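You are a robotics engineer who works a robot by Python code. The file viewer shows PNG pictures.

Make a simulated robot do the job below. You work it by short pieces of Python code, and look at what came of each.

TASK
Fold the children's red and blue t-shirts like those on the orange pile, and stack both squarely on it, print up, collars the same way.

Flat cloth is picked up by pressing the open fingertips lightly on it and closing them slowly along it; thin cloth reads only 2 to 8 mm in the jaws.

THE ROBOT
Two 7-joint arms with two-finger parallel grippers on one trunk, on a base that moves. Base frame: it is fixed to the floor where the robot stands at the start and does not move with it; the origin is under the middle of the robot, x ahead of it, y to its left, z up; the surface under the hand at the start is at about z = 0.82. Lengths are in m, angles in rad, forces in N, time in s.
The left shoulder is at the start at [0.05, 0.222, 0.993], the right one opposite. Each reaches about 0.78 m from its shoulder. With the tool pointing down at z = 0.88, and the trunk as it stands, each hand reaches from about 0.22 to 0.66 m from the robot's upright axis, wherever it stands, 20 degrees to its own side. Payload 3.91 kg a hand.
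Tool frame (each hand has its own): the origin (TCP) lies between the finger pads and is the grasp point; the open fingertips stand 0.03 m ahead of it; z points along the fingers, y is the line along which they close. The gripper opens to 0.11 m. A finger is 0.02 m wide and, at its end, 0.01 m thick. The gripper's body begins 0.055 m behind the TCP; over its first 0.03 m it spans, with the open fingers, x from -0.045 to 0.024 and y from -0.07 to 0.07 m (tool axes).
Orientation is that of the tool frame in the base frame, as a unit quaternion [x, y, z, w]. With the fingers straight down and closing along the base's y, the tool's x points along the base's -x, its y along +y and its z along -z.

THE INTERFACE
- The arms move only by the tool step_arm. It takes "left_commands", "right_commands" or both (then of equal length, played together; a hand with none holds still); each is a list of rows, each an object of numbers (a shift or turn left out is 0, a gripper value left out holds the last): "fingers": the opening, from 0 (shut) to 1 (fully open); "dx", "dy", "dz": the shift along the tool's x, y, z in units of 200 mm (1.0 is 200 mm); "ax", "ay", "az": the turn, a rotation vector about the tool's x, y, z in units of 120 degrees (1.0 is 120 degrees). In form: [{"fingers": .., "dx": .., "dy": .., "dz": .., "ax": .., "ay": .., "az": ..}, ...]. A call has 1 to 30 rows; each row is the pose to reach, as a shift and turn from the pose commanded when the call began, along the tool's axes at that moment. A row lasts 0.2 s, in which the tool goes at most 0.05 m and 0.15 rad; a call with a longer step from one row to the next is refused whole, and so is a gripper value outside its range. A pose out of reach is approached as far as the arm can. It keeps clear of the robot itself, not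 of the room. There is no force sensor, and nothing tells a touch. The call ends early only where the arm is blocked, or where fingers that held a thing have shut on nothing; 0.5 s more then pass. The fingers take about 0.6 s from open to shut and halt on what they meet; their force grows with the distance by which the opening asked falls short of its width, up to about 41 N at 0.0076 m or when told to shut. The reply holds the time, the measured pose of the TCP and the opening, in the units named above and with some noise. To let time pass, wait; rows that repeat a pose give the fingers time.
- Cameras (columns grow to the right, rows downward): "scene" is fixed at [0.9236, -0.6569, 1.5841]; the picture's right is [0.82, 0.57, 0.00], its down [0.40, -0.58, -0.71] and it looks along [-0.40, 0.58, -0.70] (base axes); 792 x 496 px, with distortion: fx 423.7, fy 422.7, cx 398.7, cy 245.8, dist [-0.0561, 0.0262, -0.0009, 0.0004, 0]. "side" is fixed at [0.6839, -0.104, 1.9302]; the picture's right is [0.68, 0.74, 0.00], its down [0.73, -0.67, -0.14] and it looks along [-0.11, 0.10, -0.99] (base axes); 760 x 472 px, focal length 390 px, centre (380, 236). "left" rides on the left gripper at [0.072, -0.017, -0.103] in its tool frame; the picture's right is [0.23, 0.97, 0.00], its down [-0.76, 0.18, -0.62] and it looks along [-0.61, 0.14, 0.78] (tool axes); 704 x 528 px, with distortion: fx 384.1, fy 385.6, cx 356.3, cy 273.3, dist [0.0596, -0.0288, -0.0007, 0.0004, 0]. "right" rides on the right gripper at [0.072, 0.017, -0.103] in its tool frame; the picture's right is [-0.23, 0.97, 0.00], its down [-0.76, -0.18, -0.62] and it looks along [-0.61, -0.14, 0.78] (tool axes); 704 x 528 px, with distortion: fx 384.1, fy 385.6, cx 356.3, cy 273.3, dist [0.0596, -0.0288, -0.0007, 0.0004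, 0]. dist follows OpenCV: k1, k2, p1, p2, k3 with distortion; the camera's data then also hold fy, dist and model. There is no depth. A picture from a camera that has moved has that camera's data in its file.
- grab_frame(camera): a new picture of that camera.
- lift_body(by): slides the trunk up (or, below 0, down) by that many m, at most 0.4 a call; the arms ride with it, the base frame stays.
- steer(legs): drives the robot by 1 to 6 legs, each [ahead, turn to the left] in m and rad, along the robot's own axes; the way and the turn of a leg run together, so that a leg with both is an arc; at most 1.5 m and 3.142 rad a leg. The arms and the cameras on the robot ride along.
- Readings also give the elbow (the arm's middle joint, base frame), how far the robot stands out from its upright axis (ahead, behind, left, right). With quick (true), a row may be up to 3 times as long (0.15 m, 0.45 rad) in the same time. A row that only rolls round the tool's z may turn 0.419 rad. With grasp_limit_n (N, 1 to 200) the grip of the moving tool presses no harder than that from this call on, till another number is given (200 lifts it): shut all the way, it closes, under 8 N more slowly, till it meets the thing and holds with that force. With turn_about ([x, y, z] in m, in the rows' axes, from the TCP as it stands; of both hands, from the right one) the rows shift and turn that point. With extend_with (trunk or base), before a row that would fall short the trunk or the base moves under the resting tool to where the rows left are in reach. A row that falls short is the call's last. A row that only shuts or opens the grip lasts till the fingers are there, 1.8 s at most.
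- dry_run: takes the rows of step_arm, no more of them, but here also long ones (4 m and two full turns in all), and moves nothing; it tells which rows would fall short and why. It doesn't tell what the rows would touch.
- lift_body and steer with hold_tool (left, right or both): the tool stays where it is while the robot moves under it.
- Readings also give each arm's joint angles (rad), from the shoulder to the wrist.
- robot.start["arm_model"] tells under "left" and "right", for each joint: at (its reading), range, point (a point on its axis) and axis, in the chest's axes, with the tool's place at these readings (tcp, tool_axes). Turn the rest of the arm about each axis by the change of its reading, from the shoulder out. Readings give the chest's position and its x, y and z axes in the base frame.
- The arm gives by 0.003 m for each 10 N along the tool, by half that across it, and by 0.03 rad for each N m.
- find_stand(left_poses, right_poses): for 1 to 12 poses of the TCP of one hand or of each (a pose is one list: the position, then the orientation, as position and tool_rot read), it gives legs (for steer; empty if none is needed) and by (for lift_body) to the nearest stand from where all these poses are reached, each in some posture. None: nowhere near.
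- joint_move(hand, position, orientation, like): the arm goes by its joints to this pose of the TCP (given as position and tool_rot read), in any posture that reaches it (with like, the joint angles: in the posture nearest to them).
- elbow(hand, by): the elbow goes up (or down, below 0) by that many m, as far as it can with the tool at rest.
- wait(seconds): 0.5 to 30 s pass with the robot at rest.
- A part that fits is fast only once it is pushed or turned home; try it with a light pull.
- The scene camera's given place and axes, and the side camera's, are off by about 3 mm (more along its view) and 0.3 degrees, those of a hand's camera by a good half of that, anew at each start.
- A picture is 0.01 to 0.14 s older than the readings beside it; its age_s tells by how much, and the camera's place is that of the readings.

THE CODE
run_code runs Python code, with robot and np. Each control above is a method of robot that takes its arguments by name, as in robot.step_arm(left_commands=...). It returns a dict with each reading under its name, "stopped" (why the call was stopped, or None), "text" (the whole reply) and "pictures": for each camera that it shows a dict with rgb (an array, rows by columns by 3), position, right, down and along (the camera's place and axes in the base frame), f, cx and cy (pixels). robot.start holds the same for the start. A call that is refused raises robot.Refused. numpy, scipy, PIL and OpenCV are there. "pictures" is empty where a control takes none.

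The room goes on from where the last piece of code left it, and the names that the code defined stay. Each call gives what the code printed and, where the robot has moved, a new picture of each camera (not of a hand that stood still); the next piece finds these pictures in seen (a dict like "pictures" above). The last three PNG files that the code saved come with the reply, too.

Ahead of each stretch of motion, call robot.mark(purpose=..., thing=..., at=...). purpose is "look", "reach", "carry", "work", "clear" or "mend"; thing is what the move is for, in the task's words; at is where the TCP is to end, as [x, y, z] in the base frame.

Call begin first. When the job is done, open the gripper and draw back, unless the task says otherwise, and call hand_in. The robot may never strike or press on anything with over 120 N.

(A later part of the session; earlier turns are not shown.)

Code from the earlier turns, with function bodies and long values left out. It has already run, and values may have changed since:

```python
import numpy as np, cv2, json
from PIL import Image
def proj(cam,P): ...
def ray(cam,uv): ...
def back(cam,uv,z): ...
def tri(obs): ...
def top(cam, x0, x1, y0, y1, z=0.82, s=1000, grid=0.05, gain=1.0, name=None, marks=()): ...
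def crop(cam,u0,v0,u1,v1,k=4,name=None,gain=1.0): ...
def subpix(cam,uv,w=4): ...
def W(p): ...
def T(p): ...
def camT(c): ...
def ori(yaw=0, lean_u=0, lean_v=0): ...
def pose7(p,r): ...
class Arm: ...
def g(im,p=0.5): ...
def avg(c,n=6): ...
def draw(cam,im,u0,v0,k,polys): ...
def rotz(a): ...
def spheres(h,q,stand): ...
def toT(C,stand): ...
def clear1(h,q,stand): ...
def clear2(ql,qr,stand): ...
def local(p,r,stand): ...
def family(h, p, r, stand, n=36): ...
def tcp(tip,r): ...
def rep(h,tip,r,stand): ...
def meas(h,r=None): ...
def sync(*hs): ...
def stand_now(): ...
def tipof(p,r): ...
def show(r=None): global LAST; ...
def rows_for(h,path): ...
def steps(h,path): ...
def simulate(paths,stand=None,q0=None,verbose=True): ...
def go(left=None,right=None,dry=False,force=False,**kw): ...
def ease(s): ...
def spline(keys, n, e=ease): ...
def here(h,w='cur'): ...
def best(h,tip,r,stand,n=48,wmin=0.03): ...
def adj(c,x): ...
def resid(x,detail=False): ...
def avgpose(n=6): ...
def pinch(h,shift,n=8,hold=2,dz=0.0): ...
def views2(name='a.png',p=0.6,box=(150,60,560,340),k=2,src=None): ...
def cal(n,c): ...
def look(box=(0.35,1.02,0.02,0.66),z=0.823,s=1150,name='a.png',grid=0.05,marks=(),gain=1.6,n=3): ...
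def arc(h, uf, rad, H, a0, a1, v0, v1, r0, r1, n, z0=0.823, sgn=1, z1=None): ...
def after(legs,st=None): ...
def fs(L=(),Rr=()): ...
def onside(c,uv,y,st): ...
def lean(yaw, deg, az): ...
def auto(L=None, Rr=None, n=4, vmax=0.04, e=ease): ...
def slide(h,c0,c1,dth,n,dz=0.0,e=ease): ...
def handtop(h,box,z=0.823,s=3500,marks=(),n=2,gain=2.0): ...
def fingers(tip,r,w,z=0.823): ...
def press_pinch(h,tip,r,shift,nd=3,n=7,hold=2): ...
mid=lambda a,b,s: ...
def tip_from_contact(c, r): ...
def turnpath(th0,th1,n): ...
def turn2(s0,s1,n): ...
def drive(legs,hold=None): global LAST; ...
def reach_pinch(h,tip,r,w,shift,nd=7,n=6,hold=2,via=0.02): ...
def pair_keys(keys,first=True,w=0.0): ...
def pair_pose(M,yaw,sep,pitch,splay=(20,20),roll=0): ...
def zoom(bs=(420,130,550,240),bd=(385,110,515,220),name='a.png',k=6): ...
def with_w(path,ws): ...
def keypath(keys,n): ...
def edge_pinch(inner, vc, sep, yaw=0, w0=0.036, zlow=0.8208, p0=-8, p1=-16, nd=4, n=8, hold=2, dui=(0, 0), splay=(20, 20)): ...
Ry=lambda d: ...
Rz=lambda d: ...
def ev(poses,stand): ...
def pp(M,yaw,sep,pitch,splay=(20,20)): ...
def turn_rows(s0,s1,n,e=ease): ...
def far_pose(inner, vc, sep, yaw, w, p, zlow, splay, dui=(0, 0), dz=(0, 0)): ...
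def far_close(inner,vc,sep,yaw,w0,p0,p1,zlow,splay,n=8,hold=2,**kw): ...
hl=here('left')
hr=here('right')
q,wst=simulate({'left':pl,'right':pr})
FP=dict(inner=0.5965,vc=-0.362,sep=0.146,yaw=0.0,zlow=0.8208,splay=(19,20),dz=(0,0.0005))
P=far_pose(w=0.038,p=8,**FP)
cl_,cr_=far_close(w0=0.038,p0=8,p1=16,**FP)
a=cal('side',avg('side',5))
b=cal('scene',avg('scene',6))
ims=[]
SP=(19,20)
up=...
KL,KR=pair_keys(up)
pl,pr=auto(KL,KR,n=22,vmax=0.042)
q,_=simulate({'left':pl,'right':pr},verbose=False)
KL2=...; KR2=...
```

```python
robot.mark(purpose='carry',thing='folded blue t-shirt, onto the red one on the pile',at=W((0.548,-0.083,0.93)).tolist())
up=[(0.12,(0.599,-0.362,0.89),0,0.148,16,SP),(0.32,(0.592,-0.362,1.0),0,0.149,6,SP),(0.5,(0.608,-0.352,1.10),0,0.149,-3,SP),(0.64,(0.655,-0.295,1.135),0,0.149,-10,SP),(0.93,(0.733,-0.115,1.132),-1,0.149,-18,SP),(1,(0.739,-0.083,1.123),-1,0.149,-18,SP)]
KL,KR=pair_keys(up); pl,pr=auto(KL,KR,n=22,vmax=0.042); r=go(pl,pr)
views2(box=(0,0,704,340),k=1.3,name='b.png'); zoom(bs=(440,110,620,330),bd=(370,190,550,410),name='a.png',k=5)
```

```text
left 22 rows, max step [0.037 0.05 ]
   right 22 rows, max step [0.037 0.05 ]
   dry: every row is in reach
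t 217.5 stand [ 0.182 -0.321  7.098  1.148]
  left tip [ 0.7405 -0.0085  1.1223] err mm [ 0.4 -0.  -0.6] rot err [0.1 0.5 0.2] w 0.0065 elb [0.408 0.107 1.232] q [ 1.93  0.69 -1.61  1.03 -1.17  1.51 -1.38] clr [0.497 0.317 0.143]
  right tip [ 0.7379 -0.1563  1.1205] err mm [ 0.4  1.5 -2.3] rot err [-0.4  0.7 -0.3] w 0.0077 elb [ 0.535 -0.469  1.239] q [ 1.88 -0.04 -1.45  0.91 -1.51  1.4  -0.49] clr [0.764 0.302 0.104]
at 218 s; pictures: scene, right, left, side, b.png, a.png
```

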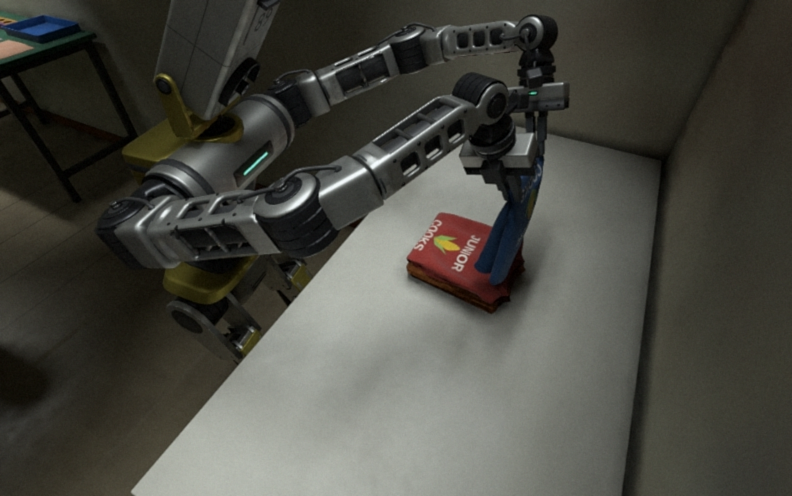

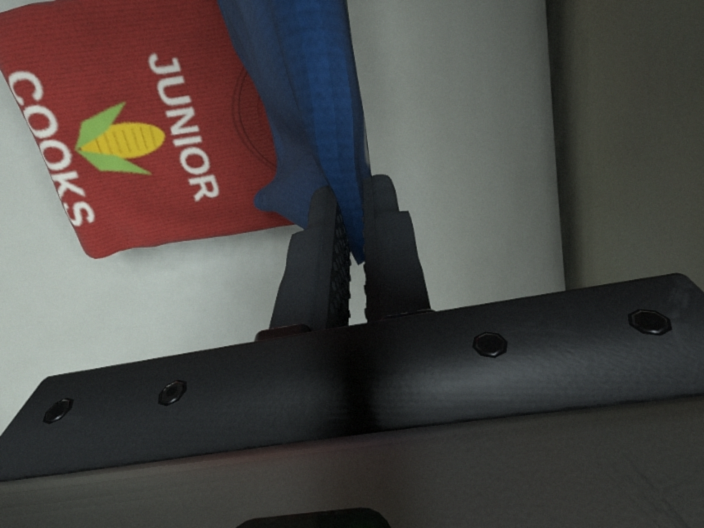

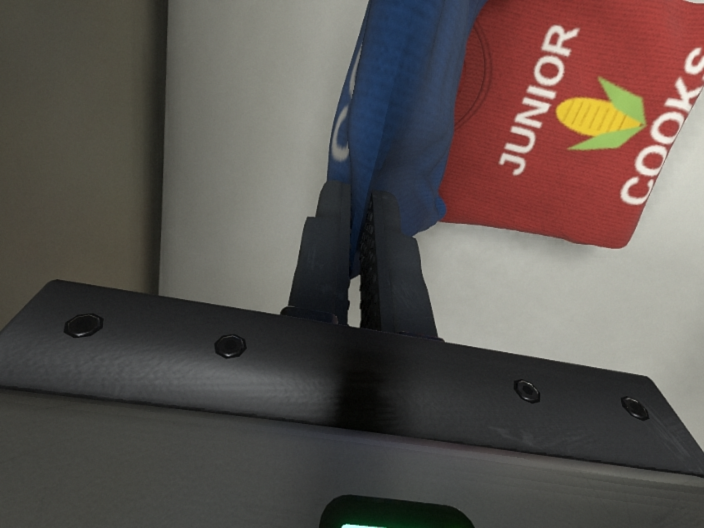

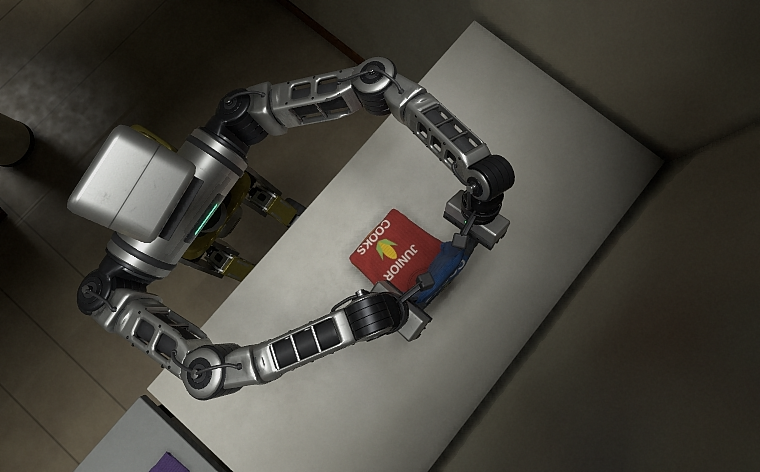

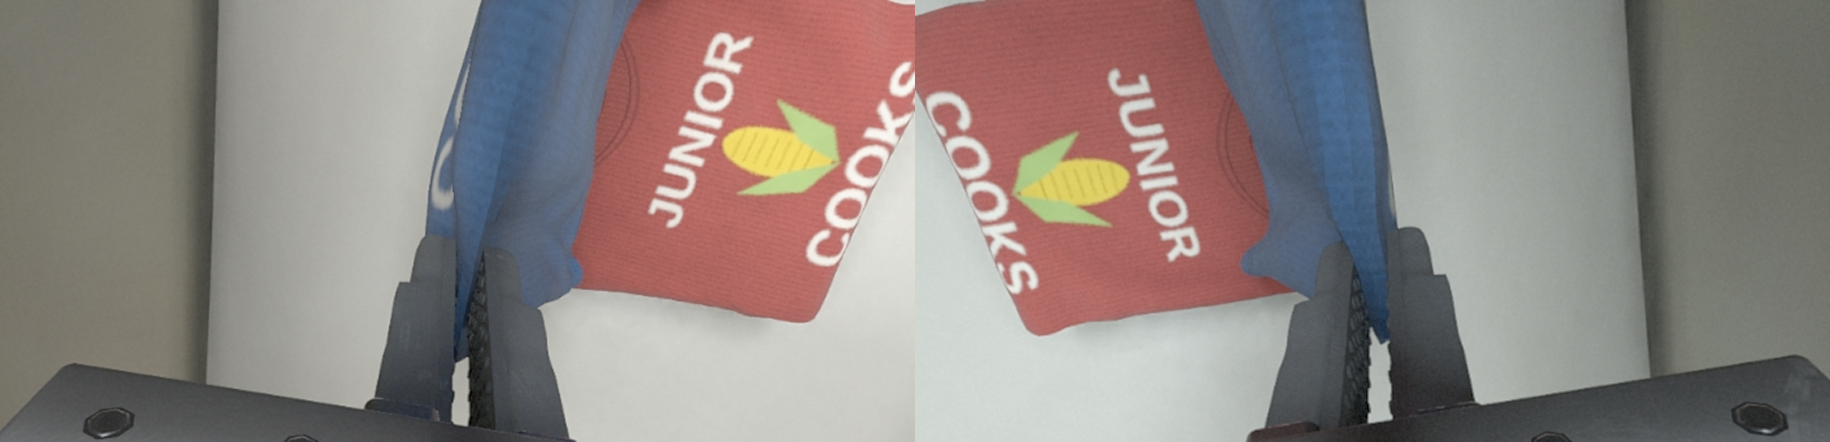

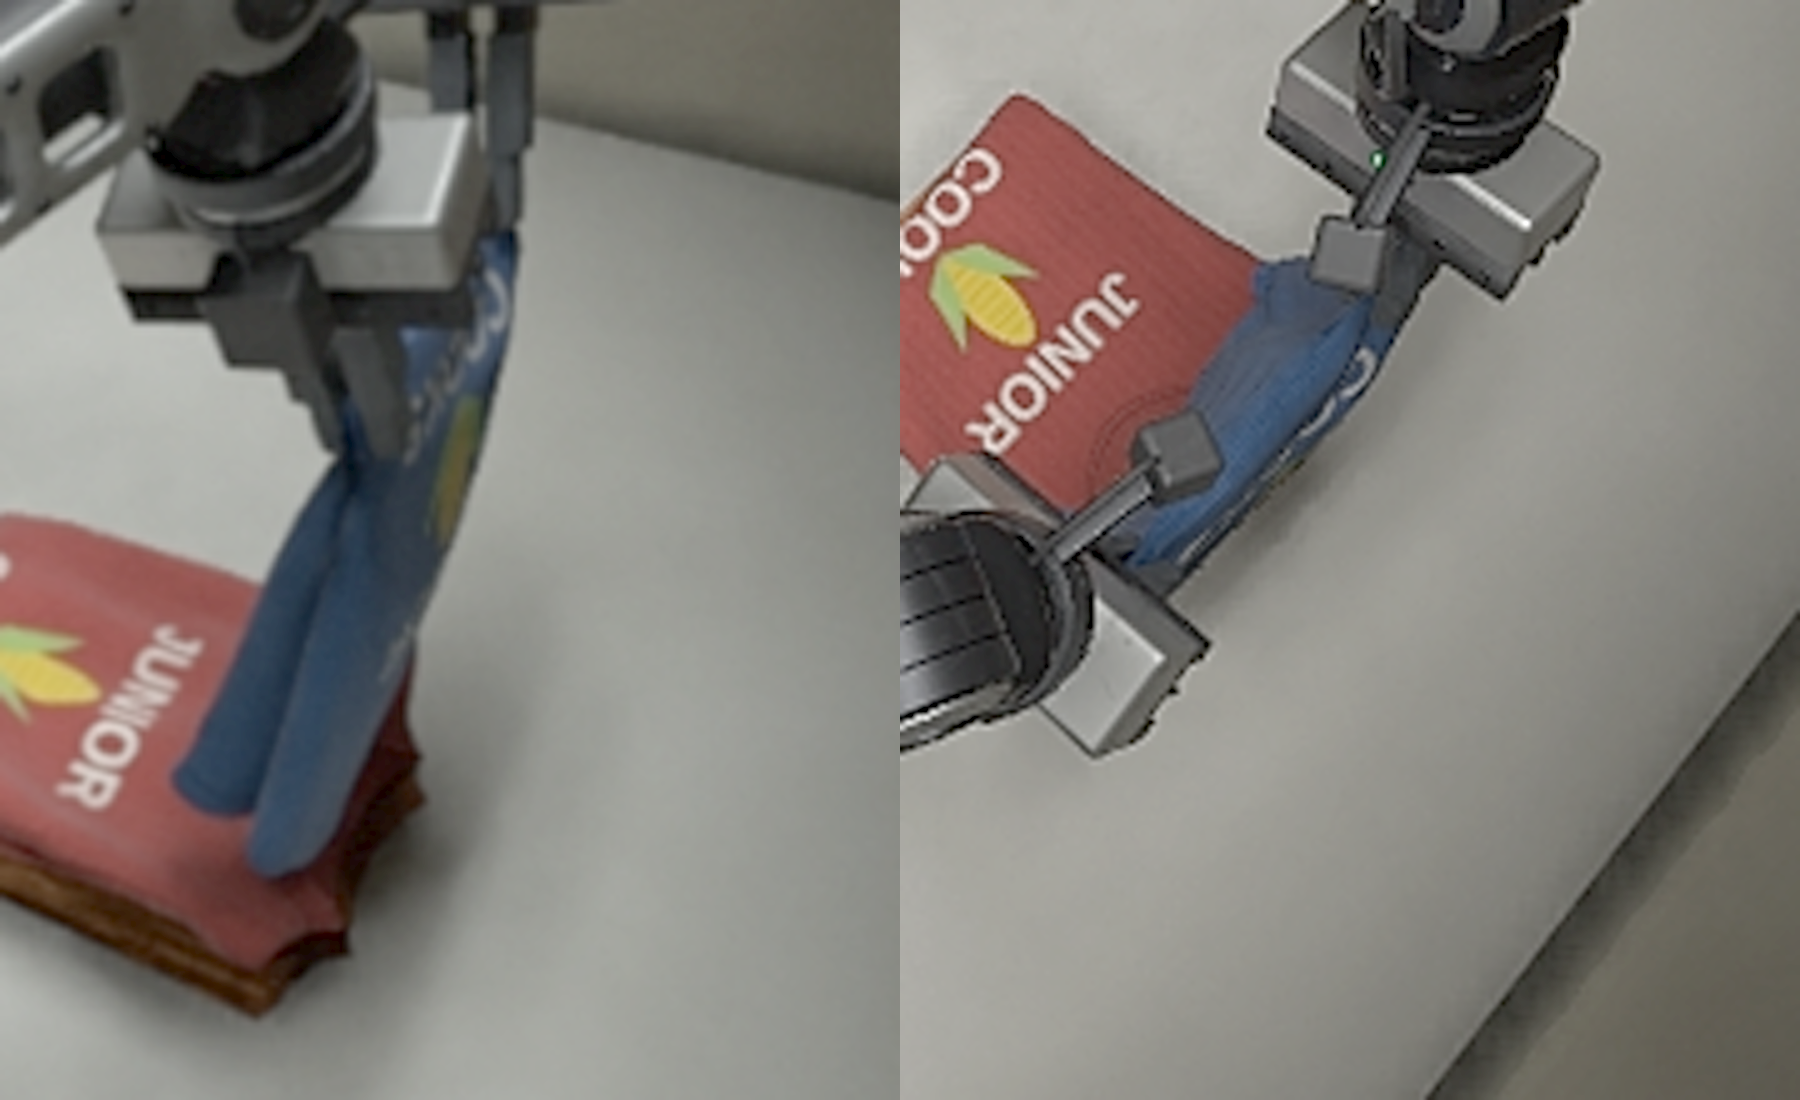

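```python
cs=cal('scene',avg('scene',5)); cd=cal('side',avg('side',4)); cl=cal('left',avg('left',2)); cr=cal('right',avg('right',2))
print('hem right',tri([(cs,np.array([475,266.])),(cr,np.array([254,203.]))]))
print('hem left',tri([(cd,np.array([441,244.])),(cl,np.array([445,208.]))]))
for uv in ([490,282.],[495,285.5],[503,282.],[508,272.],[490,272.5]):
    print(uv,[back(cs,[uv],z)[0].round(3).tolist() for z in (0.90,0.915,0.93)])
im=g(crop(cs,455,160,565,300,7),0.55)
def mk(P,col):
    uv=proj(cs,np.array(P)); cv2.drawMarker(im,(int((uv[0]-455+.5)*7),int((uv[1]-160+.5)*7)),col,cv2.MARKER_CROSS,12,1)
for z in np.arange(0.90,1.13,0.02):
    mk((0.739,-0.18,z),(0,255,0)); mk((0.76,-0.085,z),(255,255,0))
Image.fromarray(np.hstack([im,cv2.resize(g(crop(cr,200,0,420,280,3.5),0.55),(770,980))])).save('a.png')
```

```text
hem right (array([ 0.69103962, -0.16204358,  0.92144805]), [[-0.8, -0.3], [2.1, -0.9]])
hem left (array([0.70252607, 0.00209288, 0.94654283]), [[0.1, 0.4], [0.9, 1.1]])
[490, 282.0] [[0.733, -0.171, 0.9], [0.735, -0.184, 0.915], [0.737, -0.198, 0.93]]
[495, 285.5] [[0.745, -0.176, 0.9], [0.747, -0.189, 0.915], [0.749, -0.202, 0.93]]
[503, 282.0] [[0.757, -0.159, 0.9], [0.759, -0.172, 0.915], [0.76, -0.186, 0.93]]
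[508, 272.0] [[0.758, -0.127, 0.9], [0.76, -0.141, 0.915], [0.761, -0.155, 0.93]]
[490, 272.5] [[0.724, -0.145, 0.9], [0.726, -0.159, 0.915], [0.729, -0.173, 0.93]]
at 218 s; pictures: a.png
```

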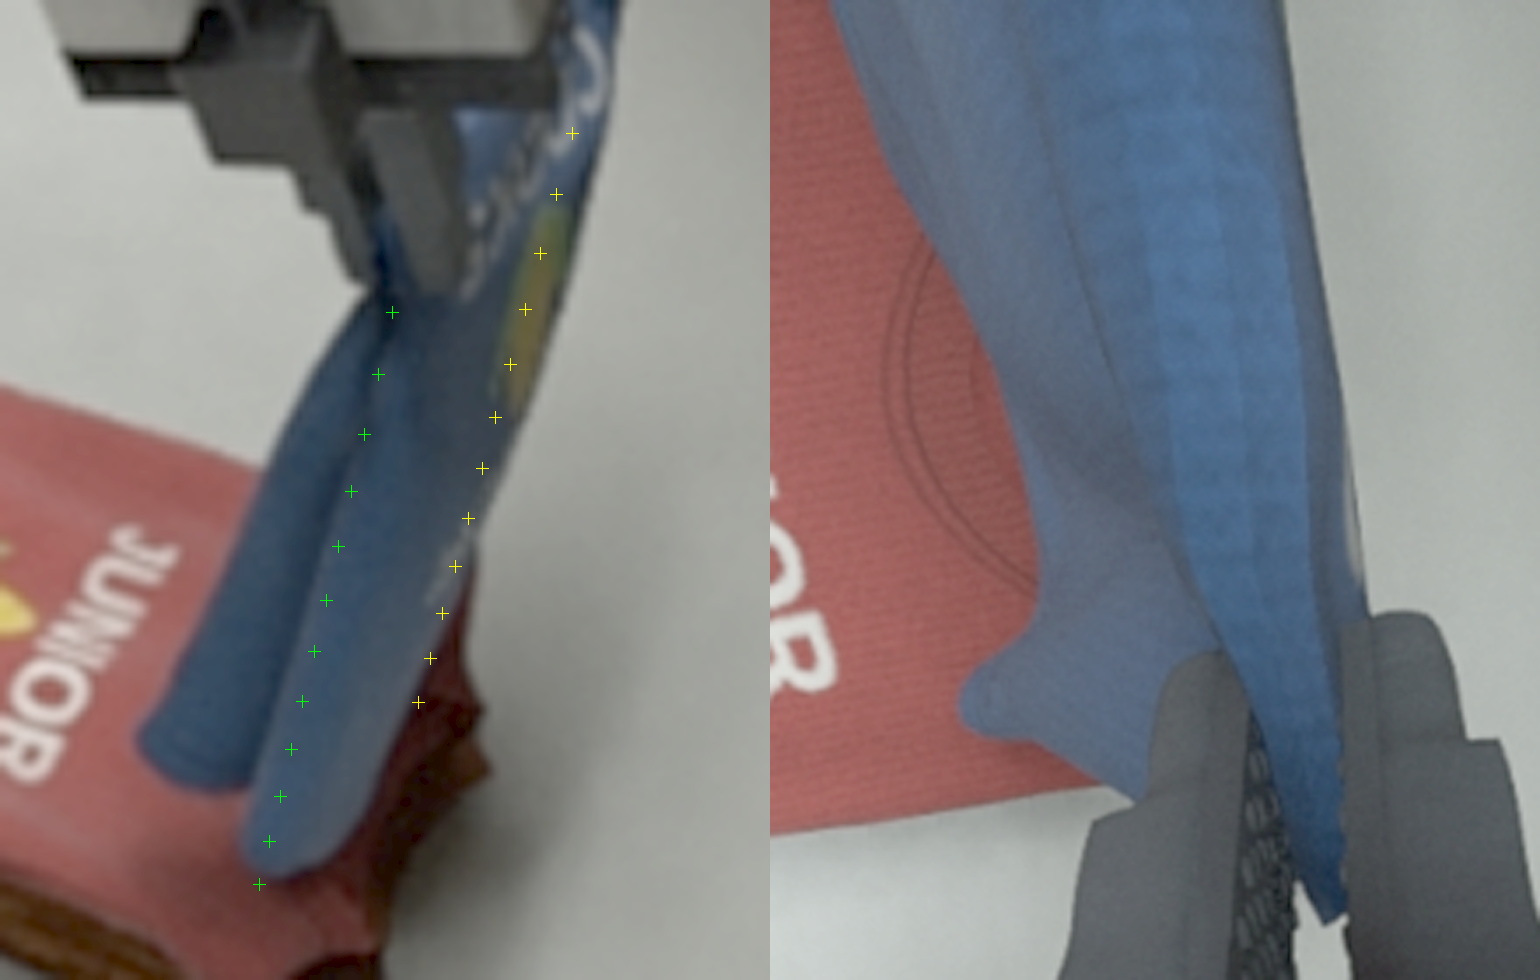

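```python
print(cl['position'],cr['position'])
Image.fromarray(np.hstack([top(c,0.62,0.82,-0.23,0.05,z=0.925,s=2200,grid=0.02,gain=gn) for c,gn in((cl,2.0),(cr,2.2),(cd,1.8))])).save('a.png')
```

```text
[ 0.71162767 -0.03415698  1.26994819] [ 0.70877463 -0.13418303  1.2658923 ]
at 218 s; pictures: a.png
```

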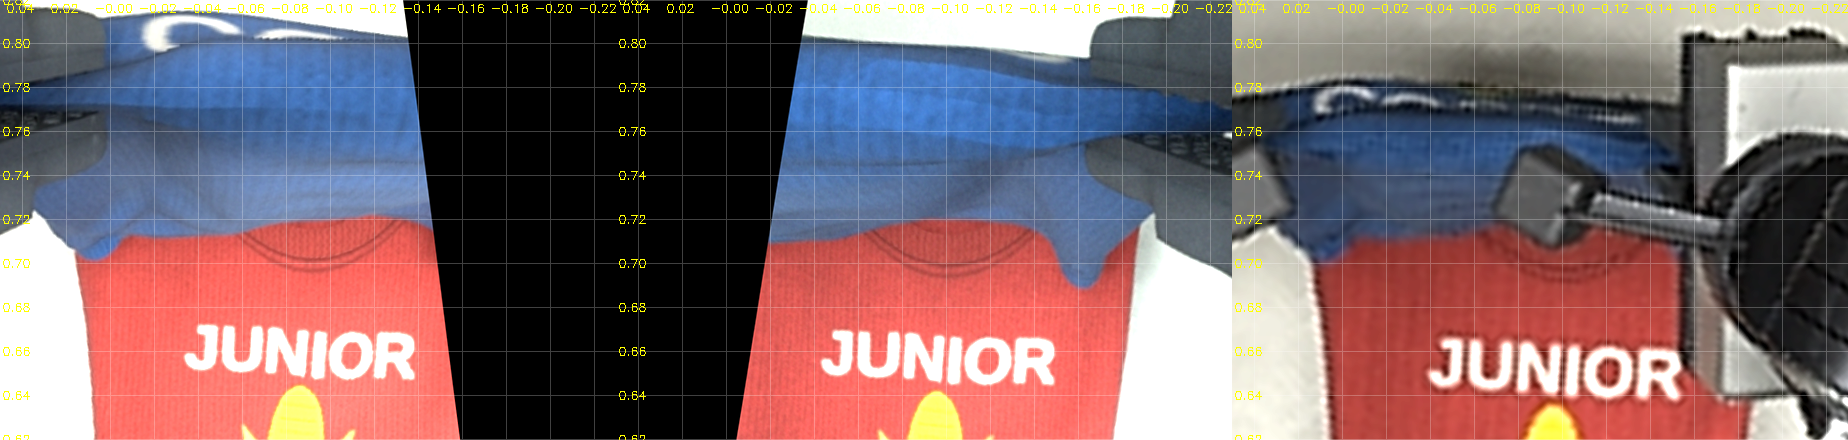

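```python
keys=[(0.25,(0.772,-0.083,1.108),-1,0.149,-22,SP),(0.4,(0.776,-0.083,1.084),-1,0.149,-23,SP),(0.68,(0.725,-0.083,1.064),-1,0.149,-25,SP),(1,(0.667,-0.083,1.030),-1,0.149,-26,SP)]
KL,KR=pair_keys(keys); pl,pr=auto(KL,KR,n=14); simulate({'left':pl,'right':pr}); r=go(pl,pr)
views2(box=(0,0,704,340),k=1.3,name='b.png'); zoom(bs=(395,150,575,330),bd=(335,180,515,360),name='a.png',k=5); look(box=(0.48,0.84,-0.24,0.08),s=2200,z=0.885,name='c.png',grid=0.02);
```

```text
sim left {'-err': (-0.0, 13), 'margin': (0.514, 0, 6), 'wall': (0.424, 13), 'table': (0.247, 13), 'body': (0.141, 3)} [ 1.81  1.12 -1.65  1.72 -1.33  1.14 -1.2 ]
   sim right {'-err': (-0.0, 13), 'margin': (0.343, 2, 2), 'wall': (0.766, 13), 'table': (0.246, 13), 'body': (0.103, 3)} [ 1.8   0.13 -1.62  1.57 -1.8   1.21  0.01]
   sim both {'arms': (0.041, 0)} 
   left 14 rows, max step [0.021 0.021]
   right 14 rows, max step [0.021 0.021]
   dry: every row is in reach
t 221.1 stand [ 0.182 -0.322  7.098  1.149]
  left tip [ 0.668  -0.0092  1.0293] err mm [-0.2 -0.8 -0.6] rot err [0.1 0.5 0.3] w 0.0065 elb [0.317 0.179 1.184] q [ 1.82  1.11 -1.67  1.72 -1.33  1.14 -1.19] clr [0.425 0.247 0.157]
  right tip [ 0.6665 -0.1572  1.0284] err mm [ 1.   0.4 -1.4] rot err [-0.1  0.5 -0.3] w 0.0077 elb [ 0.548 -0.517  1.219] q [ 1.82  0.13 -1.64  1.56 -1.77  1.19  0.01] clr [0.765 0.246 0.114]
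at 222 s; pictures: scene, right, left, side, b.png, a.png, c.png
```

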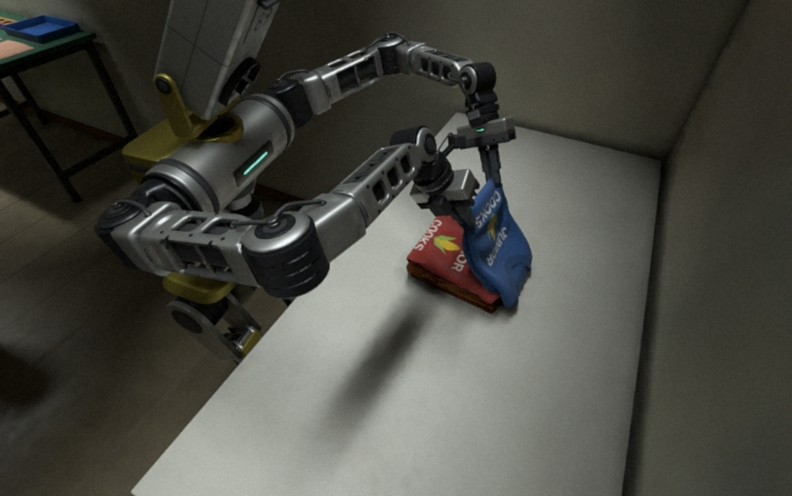

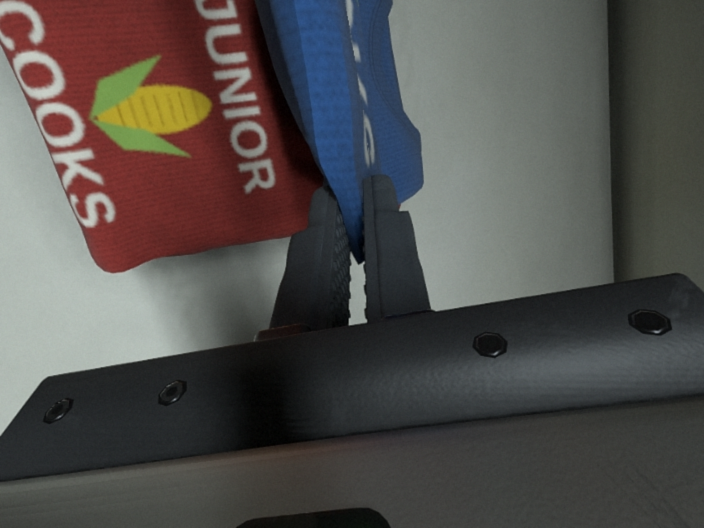

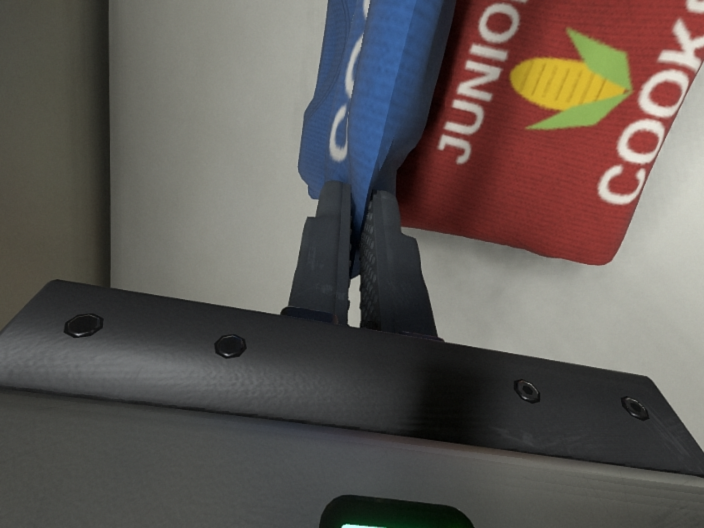

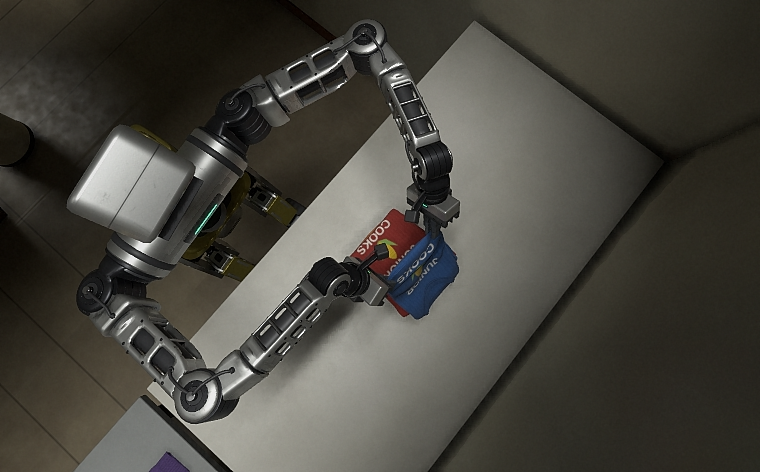

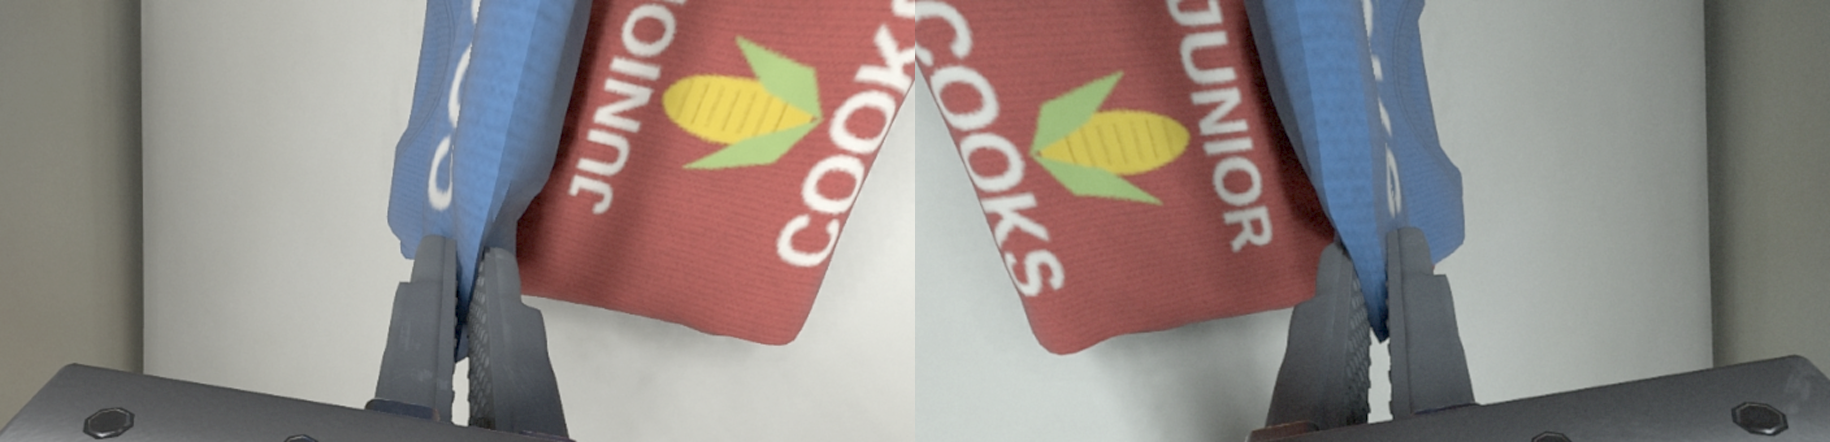

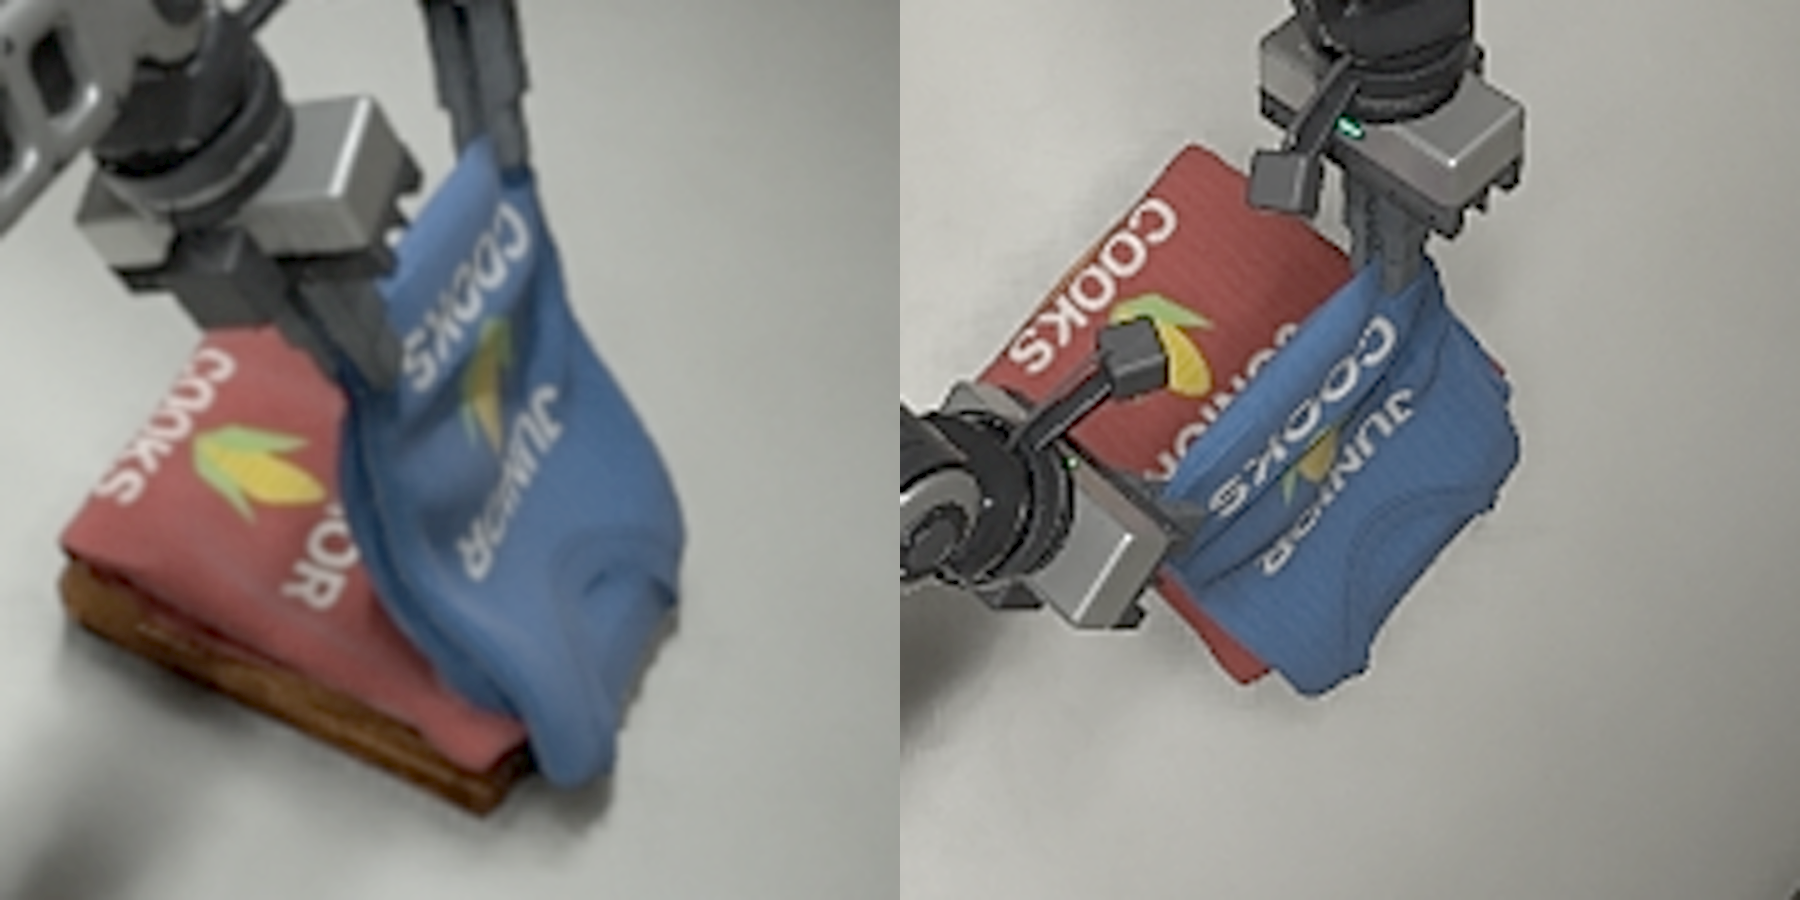

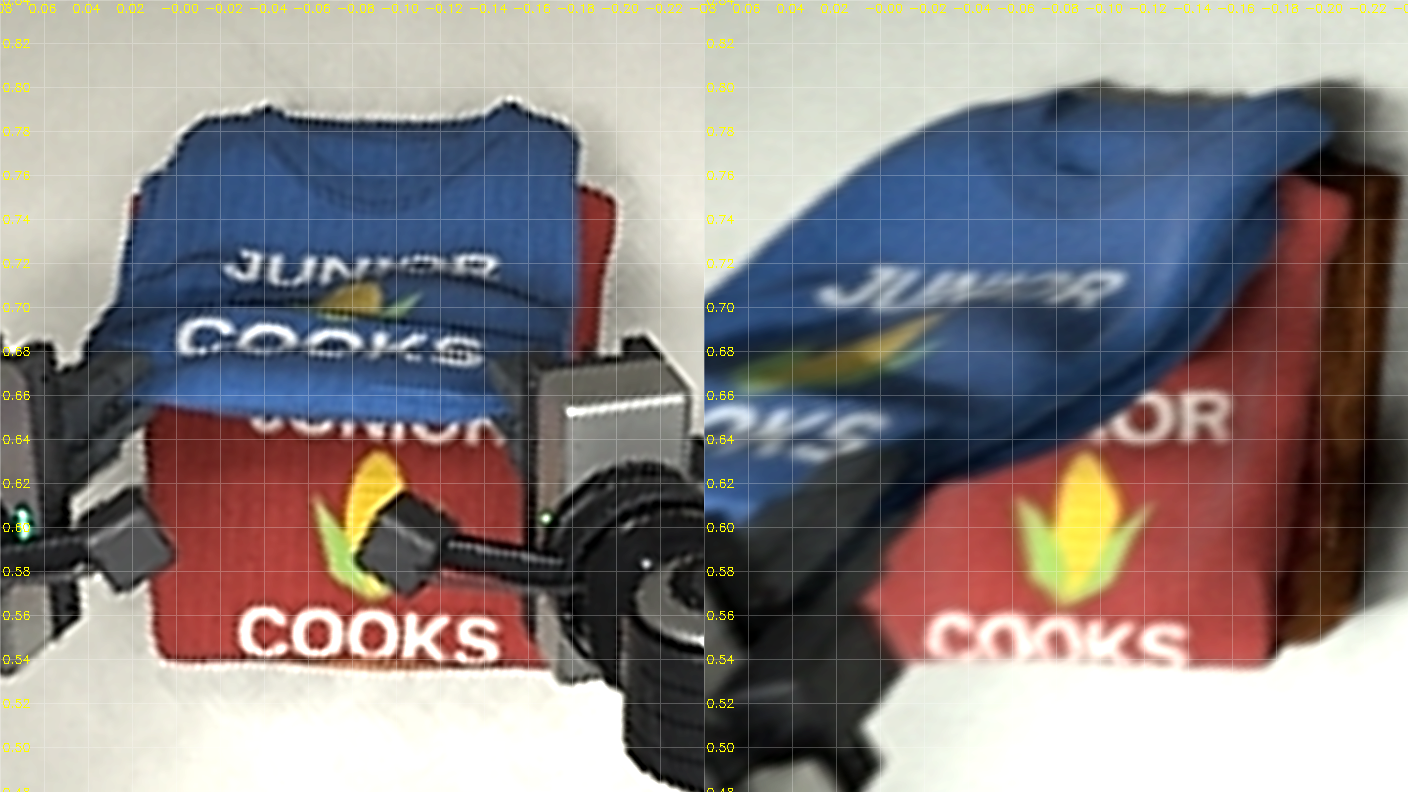

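```python
keys=[(0.33,(0.624,-0.083,1.014),-0.5,0.149,-26,SP),(0.68,(0.587,-0.083,0.971),0,0.149,-26,SP),(1,(0.565,-0.083,0.926),0.5,0.149,-25,SP)]
KL,KR=pair_keys(keys); pl,pr=auto(KL,KR,n=10); simulate({'left':pl,'right':pr}); r=go(pl,pr)
views2(box=(0,0,704,340),k=1.3,name='b.png'); zoom(bs=(395,150,575,330),bd=(335,180,515,360),name='a.png',k=5); look(box=(0.48,0.84,-0.24,0.08),s=2200,z=0.895,name='c.png',grid=0.02);
```

```text
sim left {'-err': (-0.0, 9), 'margin': (0.369, 9, 4), 'wall': (0.401, 9), 'table': (0.144, 9), 'body': (0.158, 0)} [ 1.67  1.44 -1.8   2.14 -1.57  0.91 -1.08]
   sim right {'-err': (-0.0, 9), 'margin': (0.482, 9, 2), 'wall': (0.766, 0), 'table': (0.143, 9), 'body': (0.111, 8)} [ 1.7   0.08 -1.8   1.89 -2.08  1.17  0.44]
   sim both {'arms': (0.041, 0)} 
   left 10 rows, max step [0.022 0.006]
   right 10 rows, max step [0.021 0.006]
   dry: every row is in reach
t 223.9 stand [ 0.182 -0.321  7.098  1.149]
  left tip [ 0.5633 -0.0087  0.9259] err mm [-1.  -0.1 -0.1] rot err [-0.2  0.1 -0.2] w 0.0065 elb [0.225 0.203 1.148] q [ 1.63  1.44 -1.76  2.14 -1.57  0.92 -1.09] clr [0.401 0.144 0.163]
  right tip [ 0.5652 -0.1564  0.9245] err mm [-0.5  1.2 -1.4] rot err [-0.1  0.1 -0.2] w 0.0077 elb [ 0.554 -0.502  1.178] q [ 1.68  0.08 -1.79  1.88 -2.08  1.18  0.44] clr [0.766 0.142 0.111]
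at 224 s; pictures: scene, right, left, side, b.png, a.png, c.png
```

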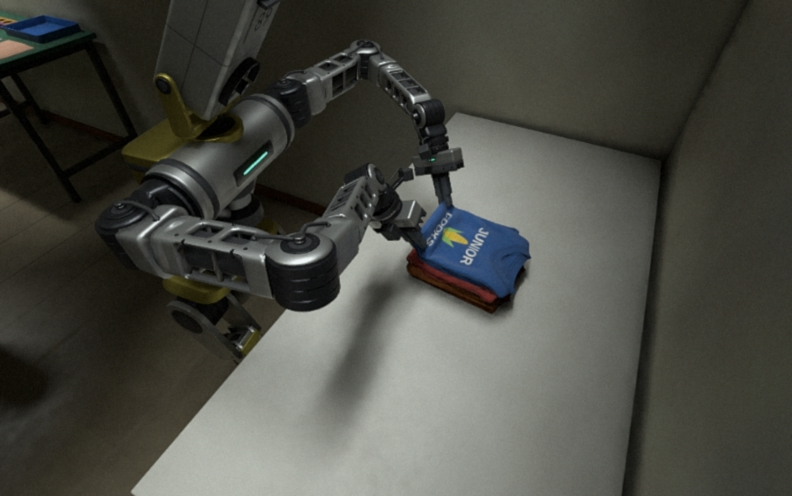

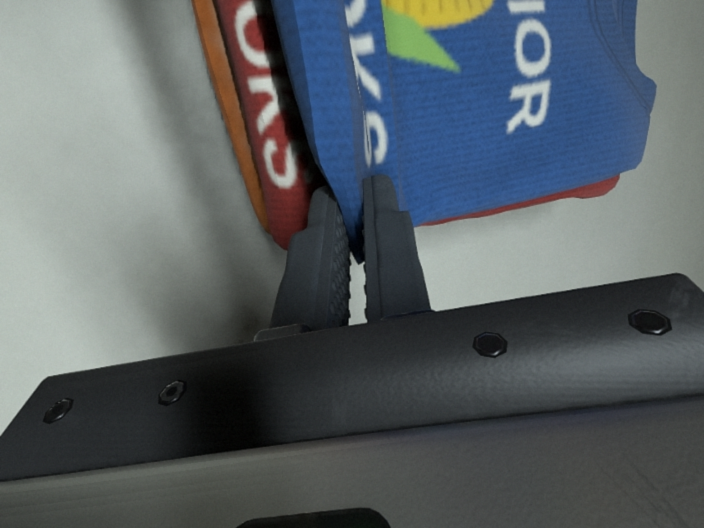

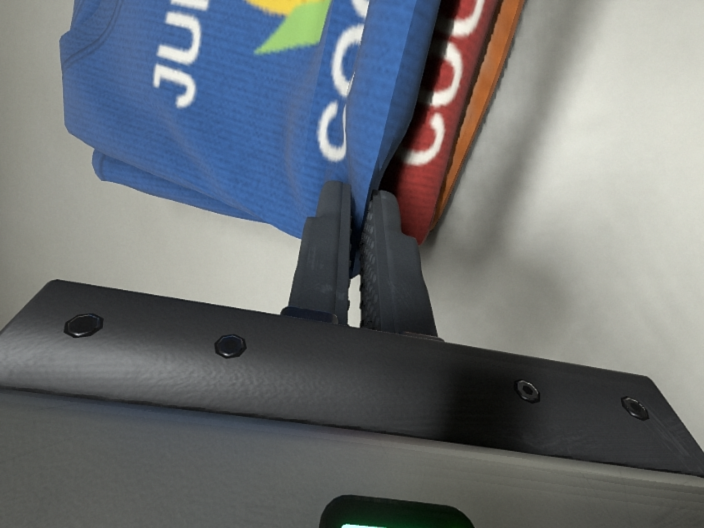

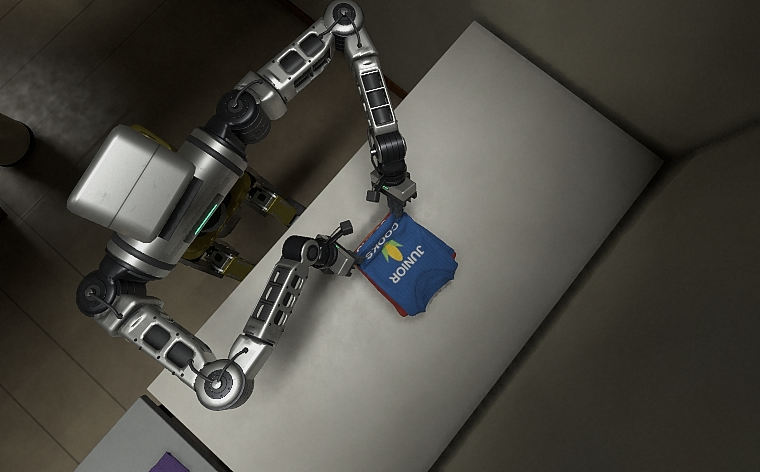

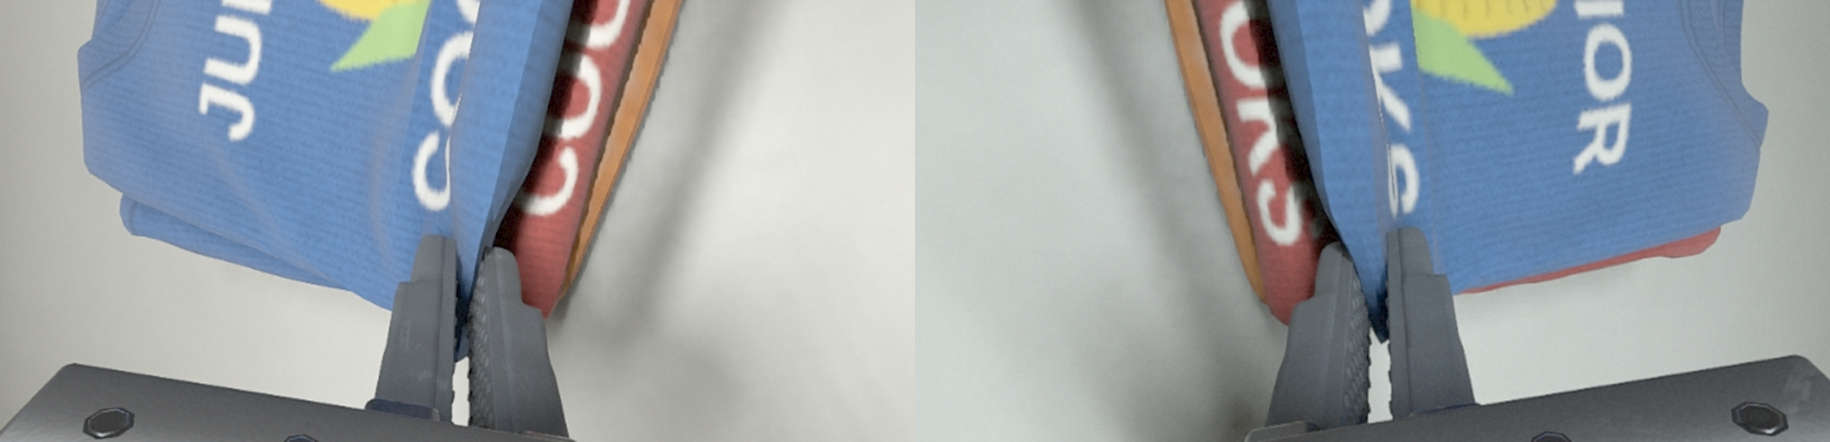

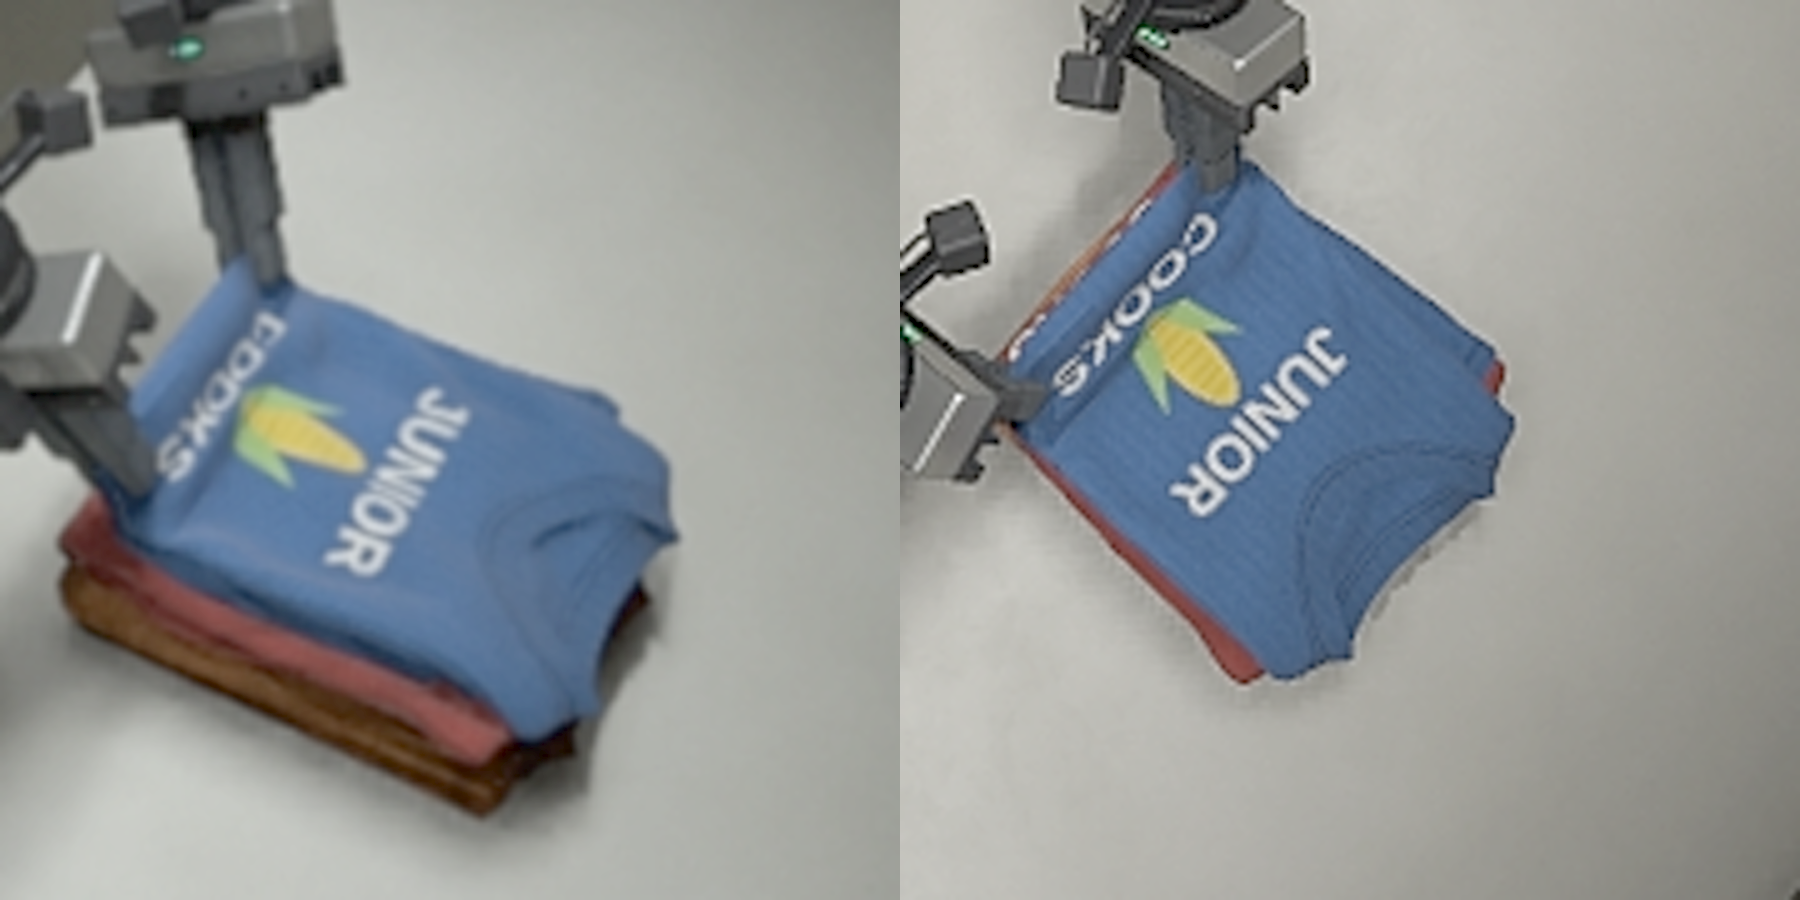

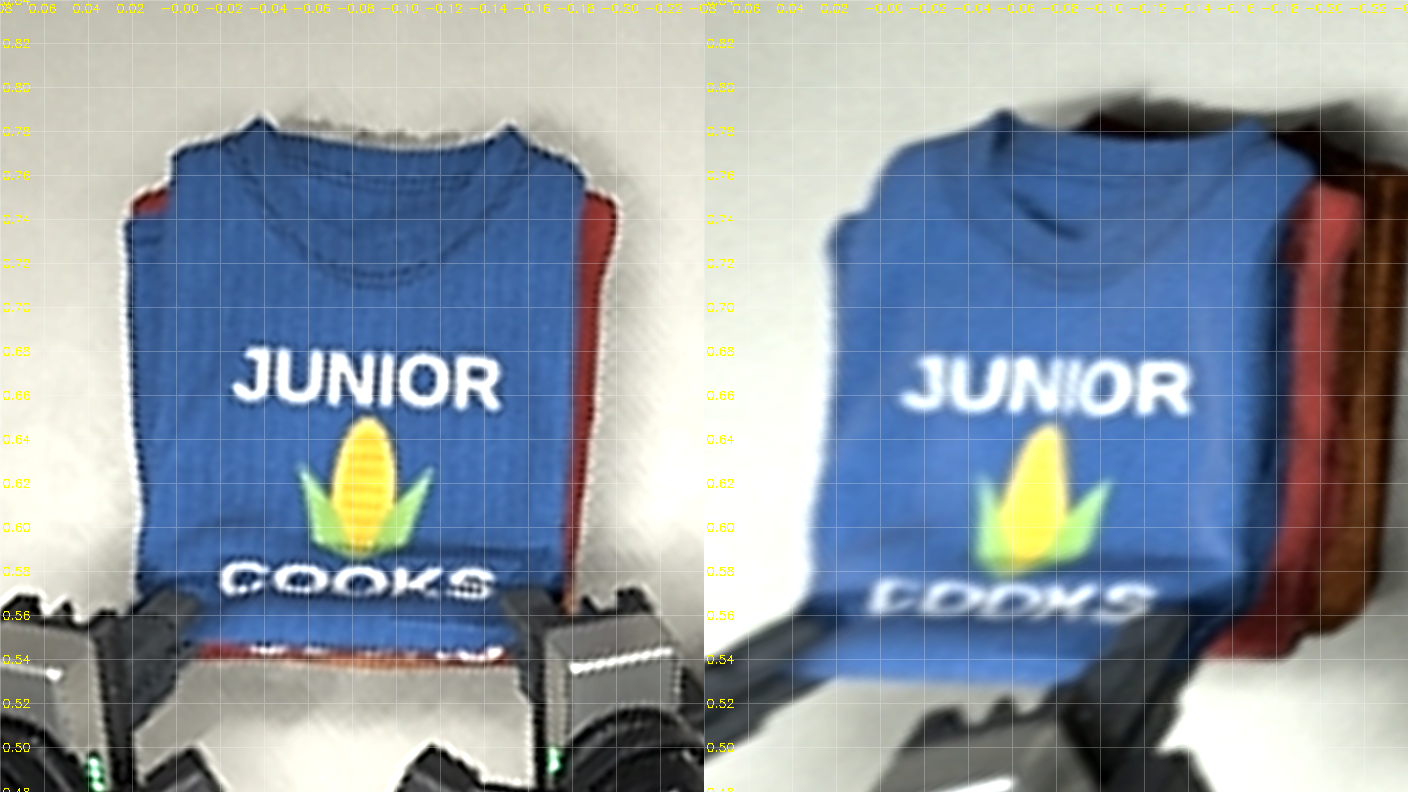

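```python
KL,KR=pair_keys([(1,(0.558,-0.084,0.903),0.5,0.150,-24,SP)]); pl,pr=auto(KL,KR,n=4); r=go(pl,pr)
robot.mark(purpose='clear',thing='folded blue t-shirt',at=W((0.53,-0.084,0.99)).tolist())
KL,KR=pair_keys([(0.45,(0.546,-0.084,0.911),0.5,0.152,-19,SP),(1,(0.543,-0.084,0.962),0.5,0.165,-10,SP)])
n=7; ws=[0.016,0.026,0.034,0.038,0.038,0.038,0.038]
pl,pr=with_w(spline(KL,n,e=lambda s:s),ws),with_w(spline(KR,n,e=lambda s:s),ws)
r=go(pl,pr)
views2(box=(0,0,704,340),k=1.3,name='b.png'); zoom(bs=(385,160,565,340),bd=(325,180,505,360),name='a.png',k=5); look(box=(0.48,0.84,-0.24,0.08),s=2200,z=0.9,name='c.png',grid=0.02);
```

```text
left 4 rows, max step [0.007 0.005]
   right 4 rows, max step [0.007 0.005]
   dry: every row is in reach
t 225.5 stand [ 0.182 -0.322  7.098  1.15 ]
  left tip [ 0.556  -0.0096  0.9036] err mm [-1.5 -0.7  0.6] rot err [ 0.  -0.1  0.3] w 0.0065 elb [0.225 0.203 1.148] q [ 1.63  1.44 -1.84  2.15 -1.62  0.86 -1.06] clr [0.401 0.123 0.163]
  right tip [ 0.5579 -0.1586  0.902 ] err mm [-0.6  0.4 -1. ] rot err [ 0.   0.3 -0.2] w 0.0077 elb [ 0.555 -0.5    1.169] q [ 1.66  0.07 -1.84  1.89 -2.12  1.14  0.48] clr [0.769 0.121 0.11 ]
   left 7 rows, max step [0.019 0.041]
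   right 7 rows, max step [0.019 0.041]
   dry: every row is in reach
t 227.5 stand [ 0.182 -0.322  7.098  1.15 ]
  left tip [ 0.5413 -0.0021  0.9627] err mm [-0.8 -0.6  0.8] rot err [-0.1  0.4  0. ] w 0.0376 elb [0.249 0.2   1.162] q [ 1.75  1.36 -1.71  2.03 -1.31  1.28 -1.08] clr [0.404 0.201 0.162]
  right tip [ 0.5433 -0.1661  0.9617] err mm [-0.2  0.4 -0.3] rot err [-0.2  0.4 -0.2] w 0.0377 elb [ 0.554 -0.525  1.189] q [ 1.71  0.15 -1.65  1.84 -1.7   1.18  0.25] clr [0.775 0.2   0.115]
at 228 s; pictures: scene, right, left, side, b.png, a.png, c.png
```

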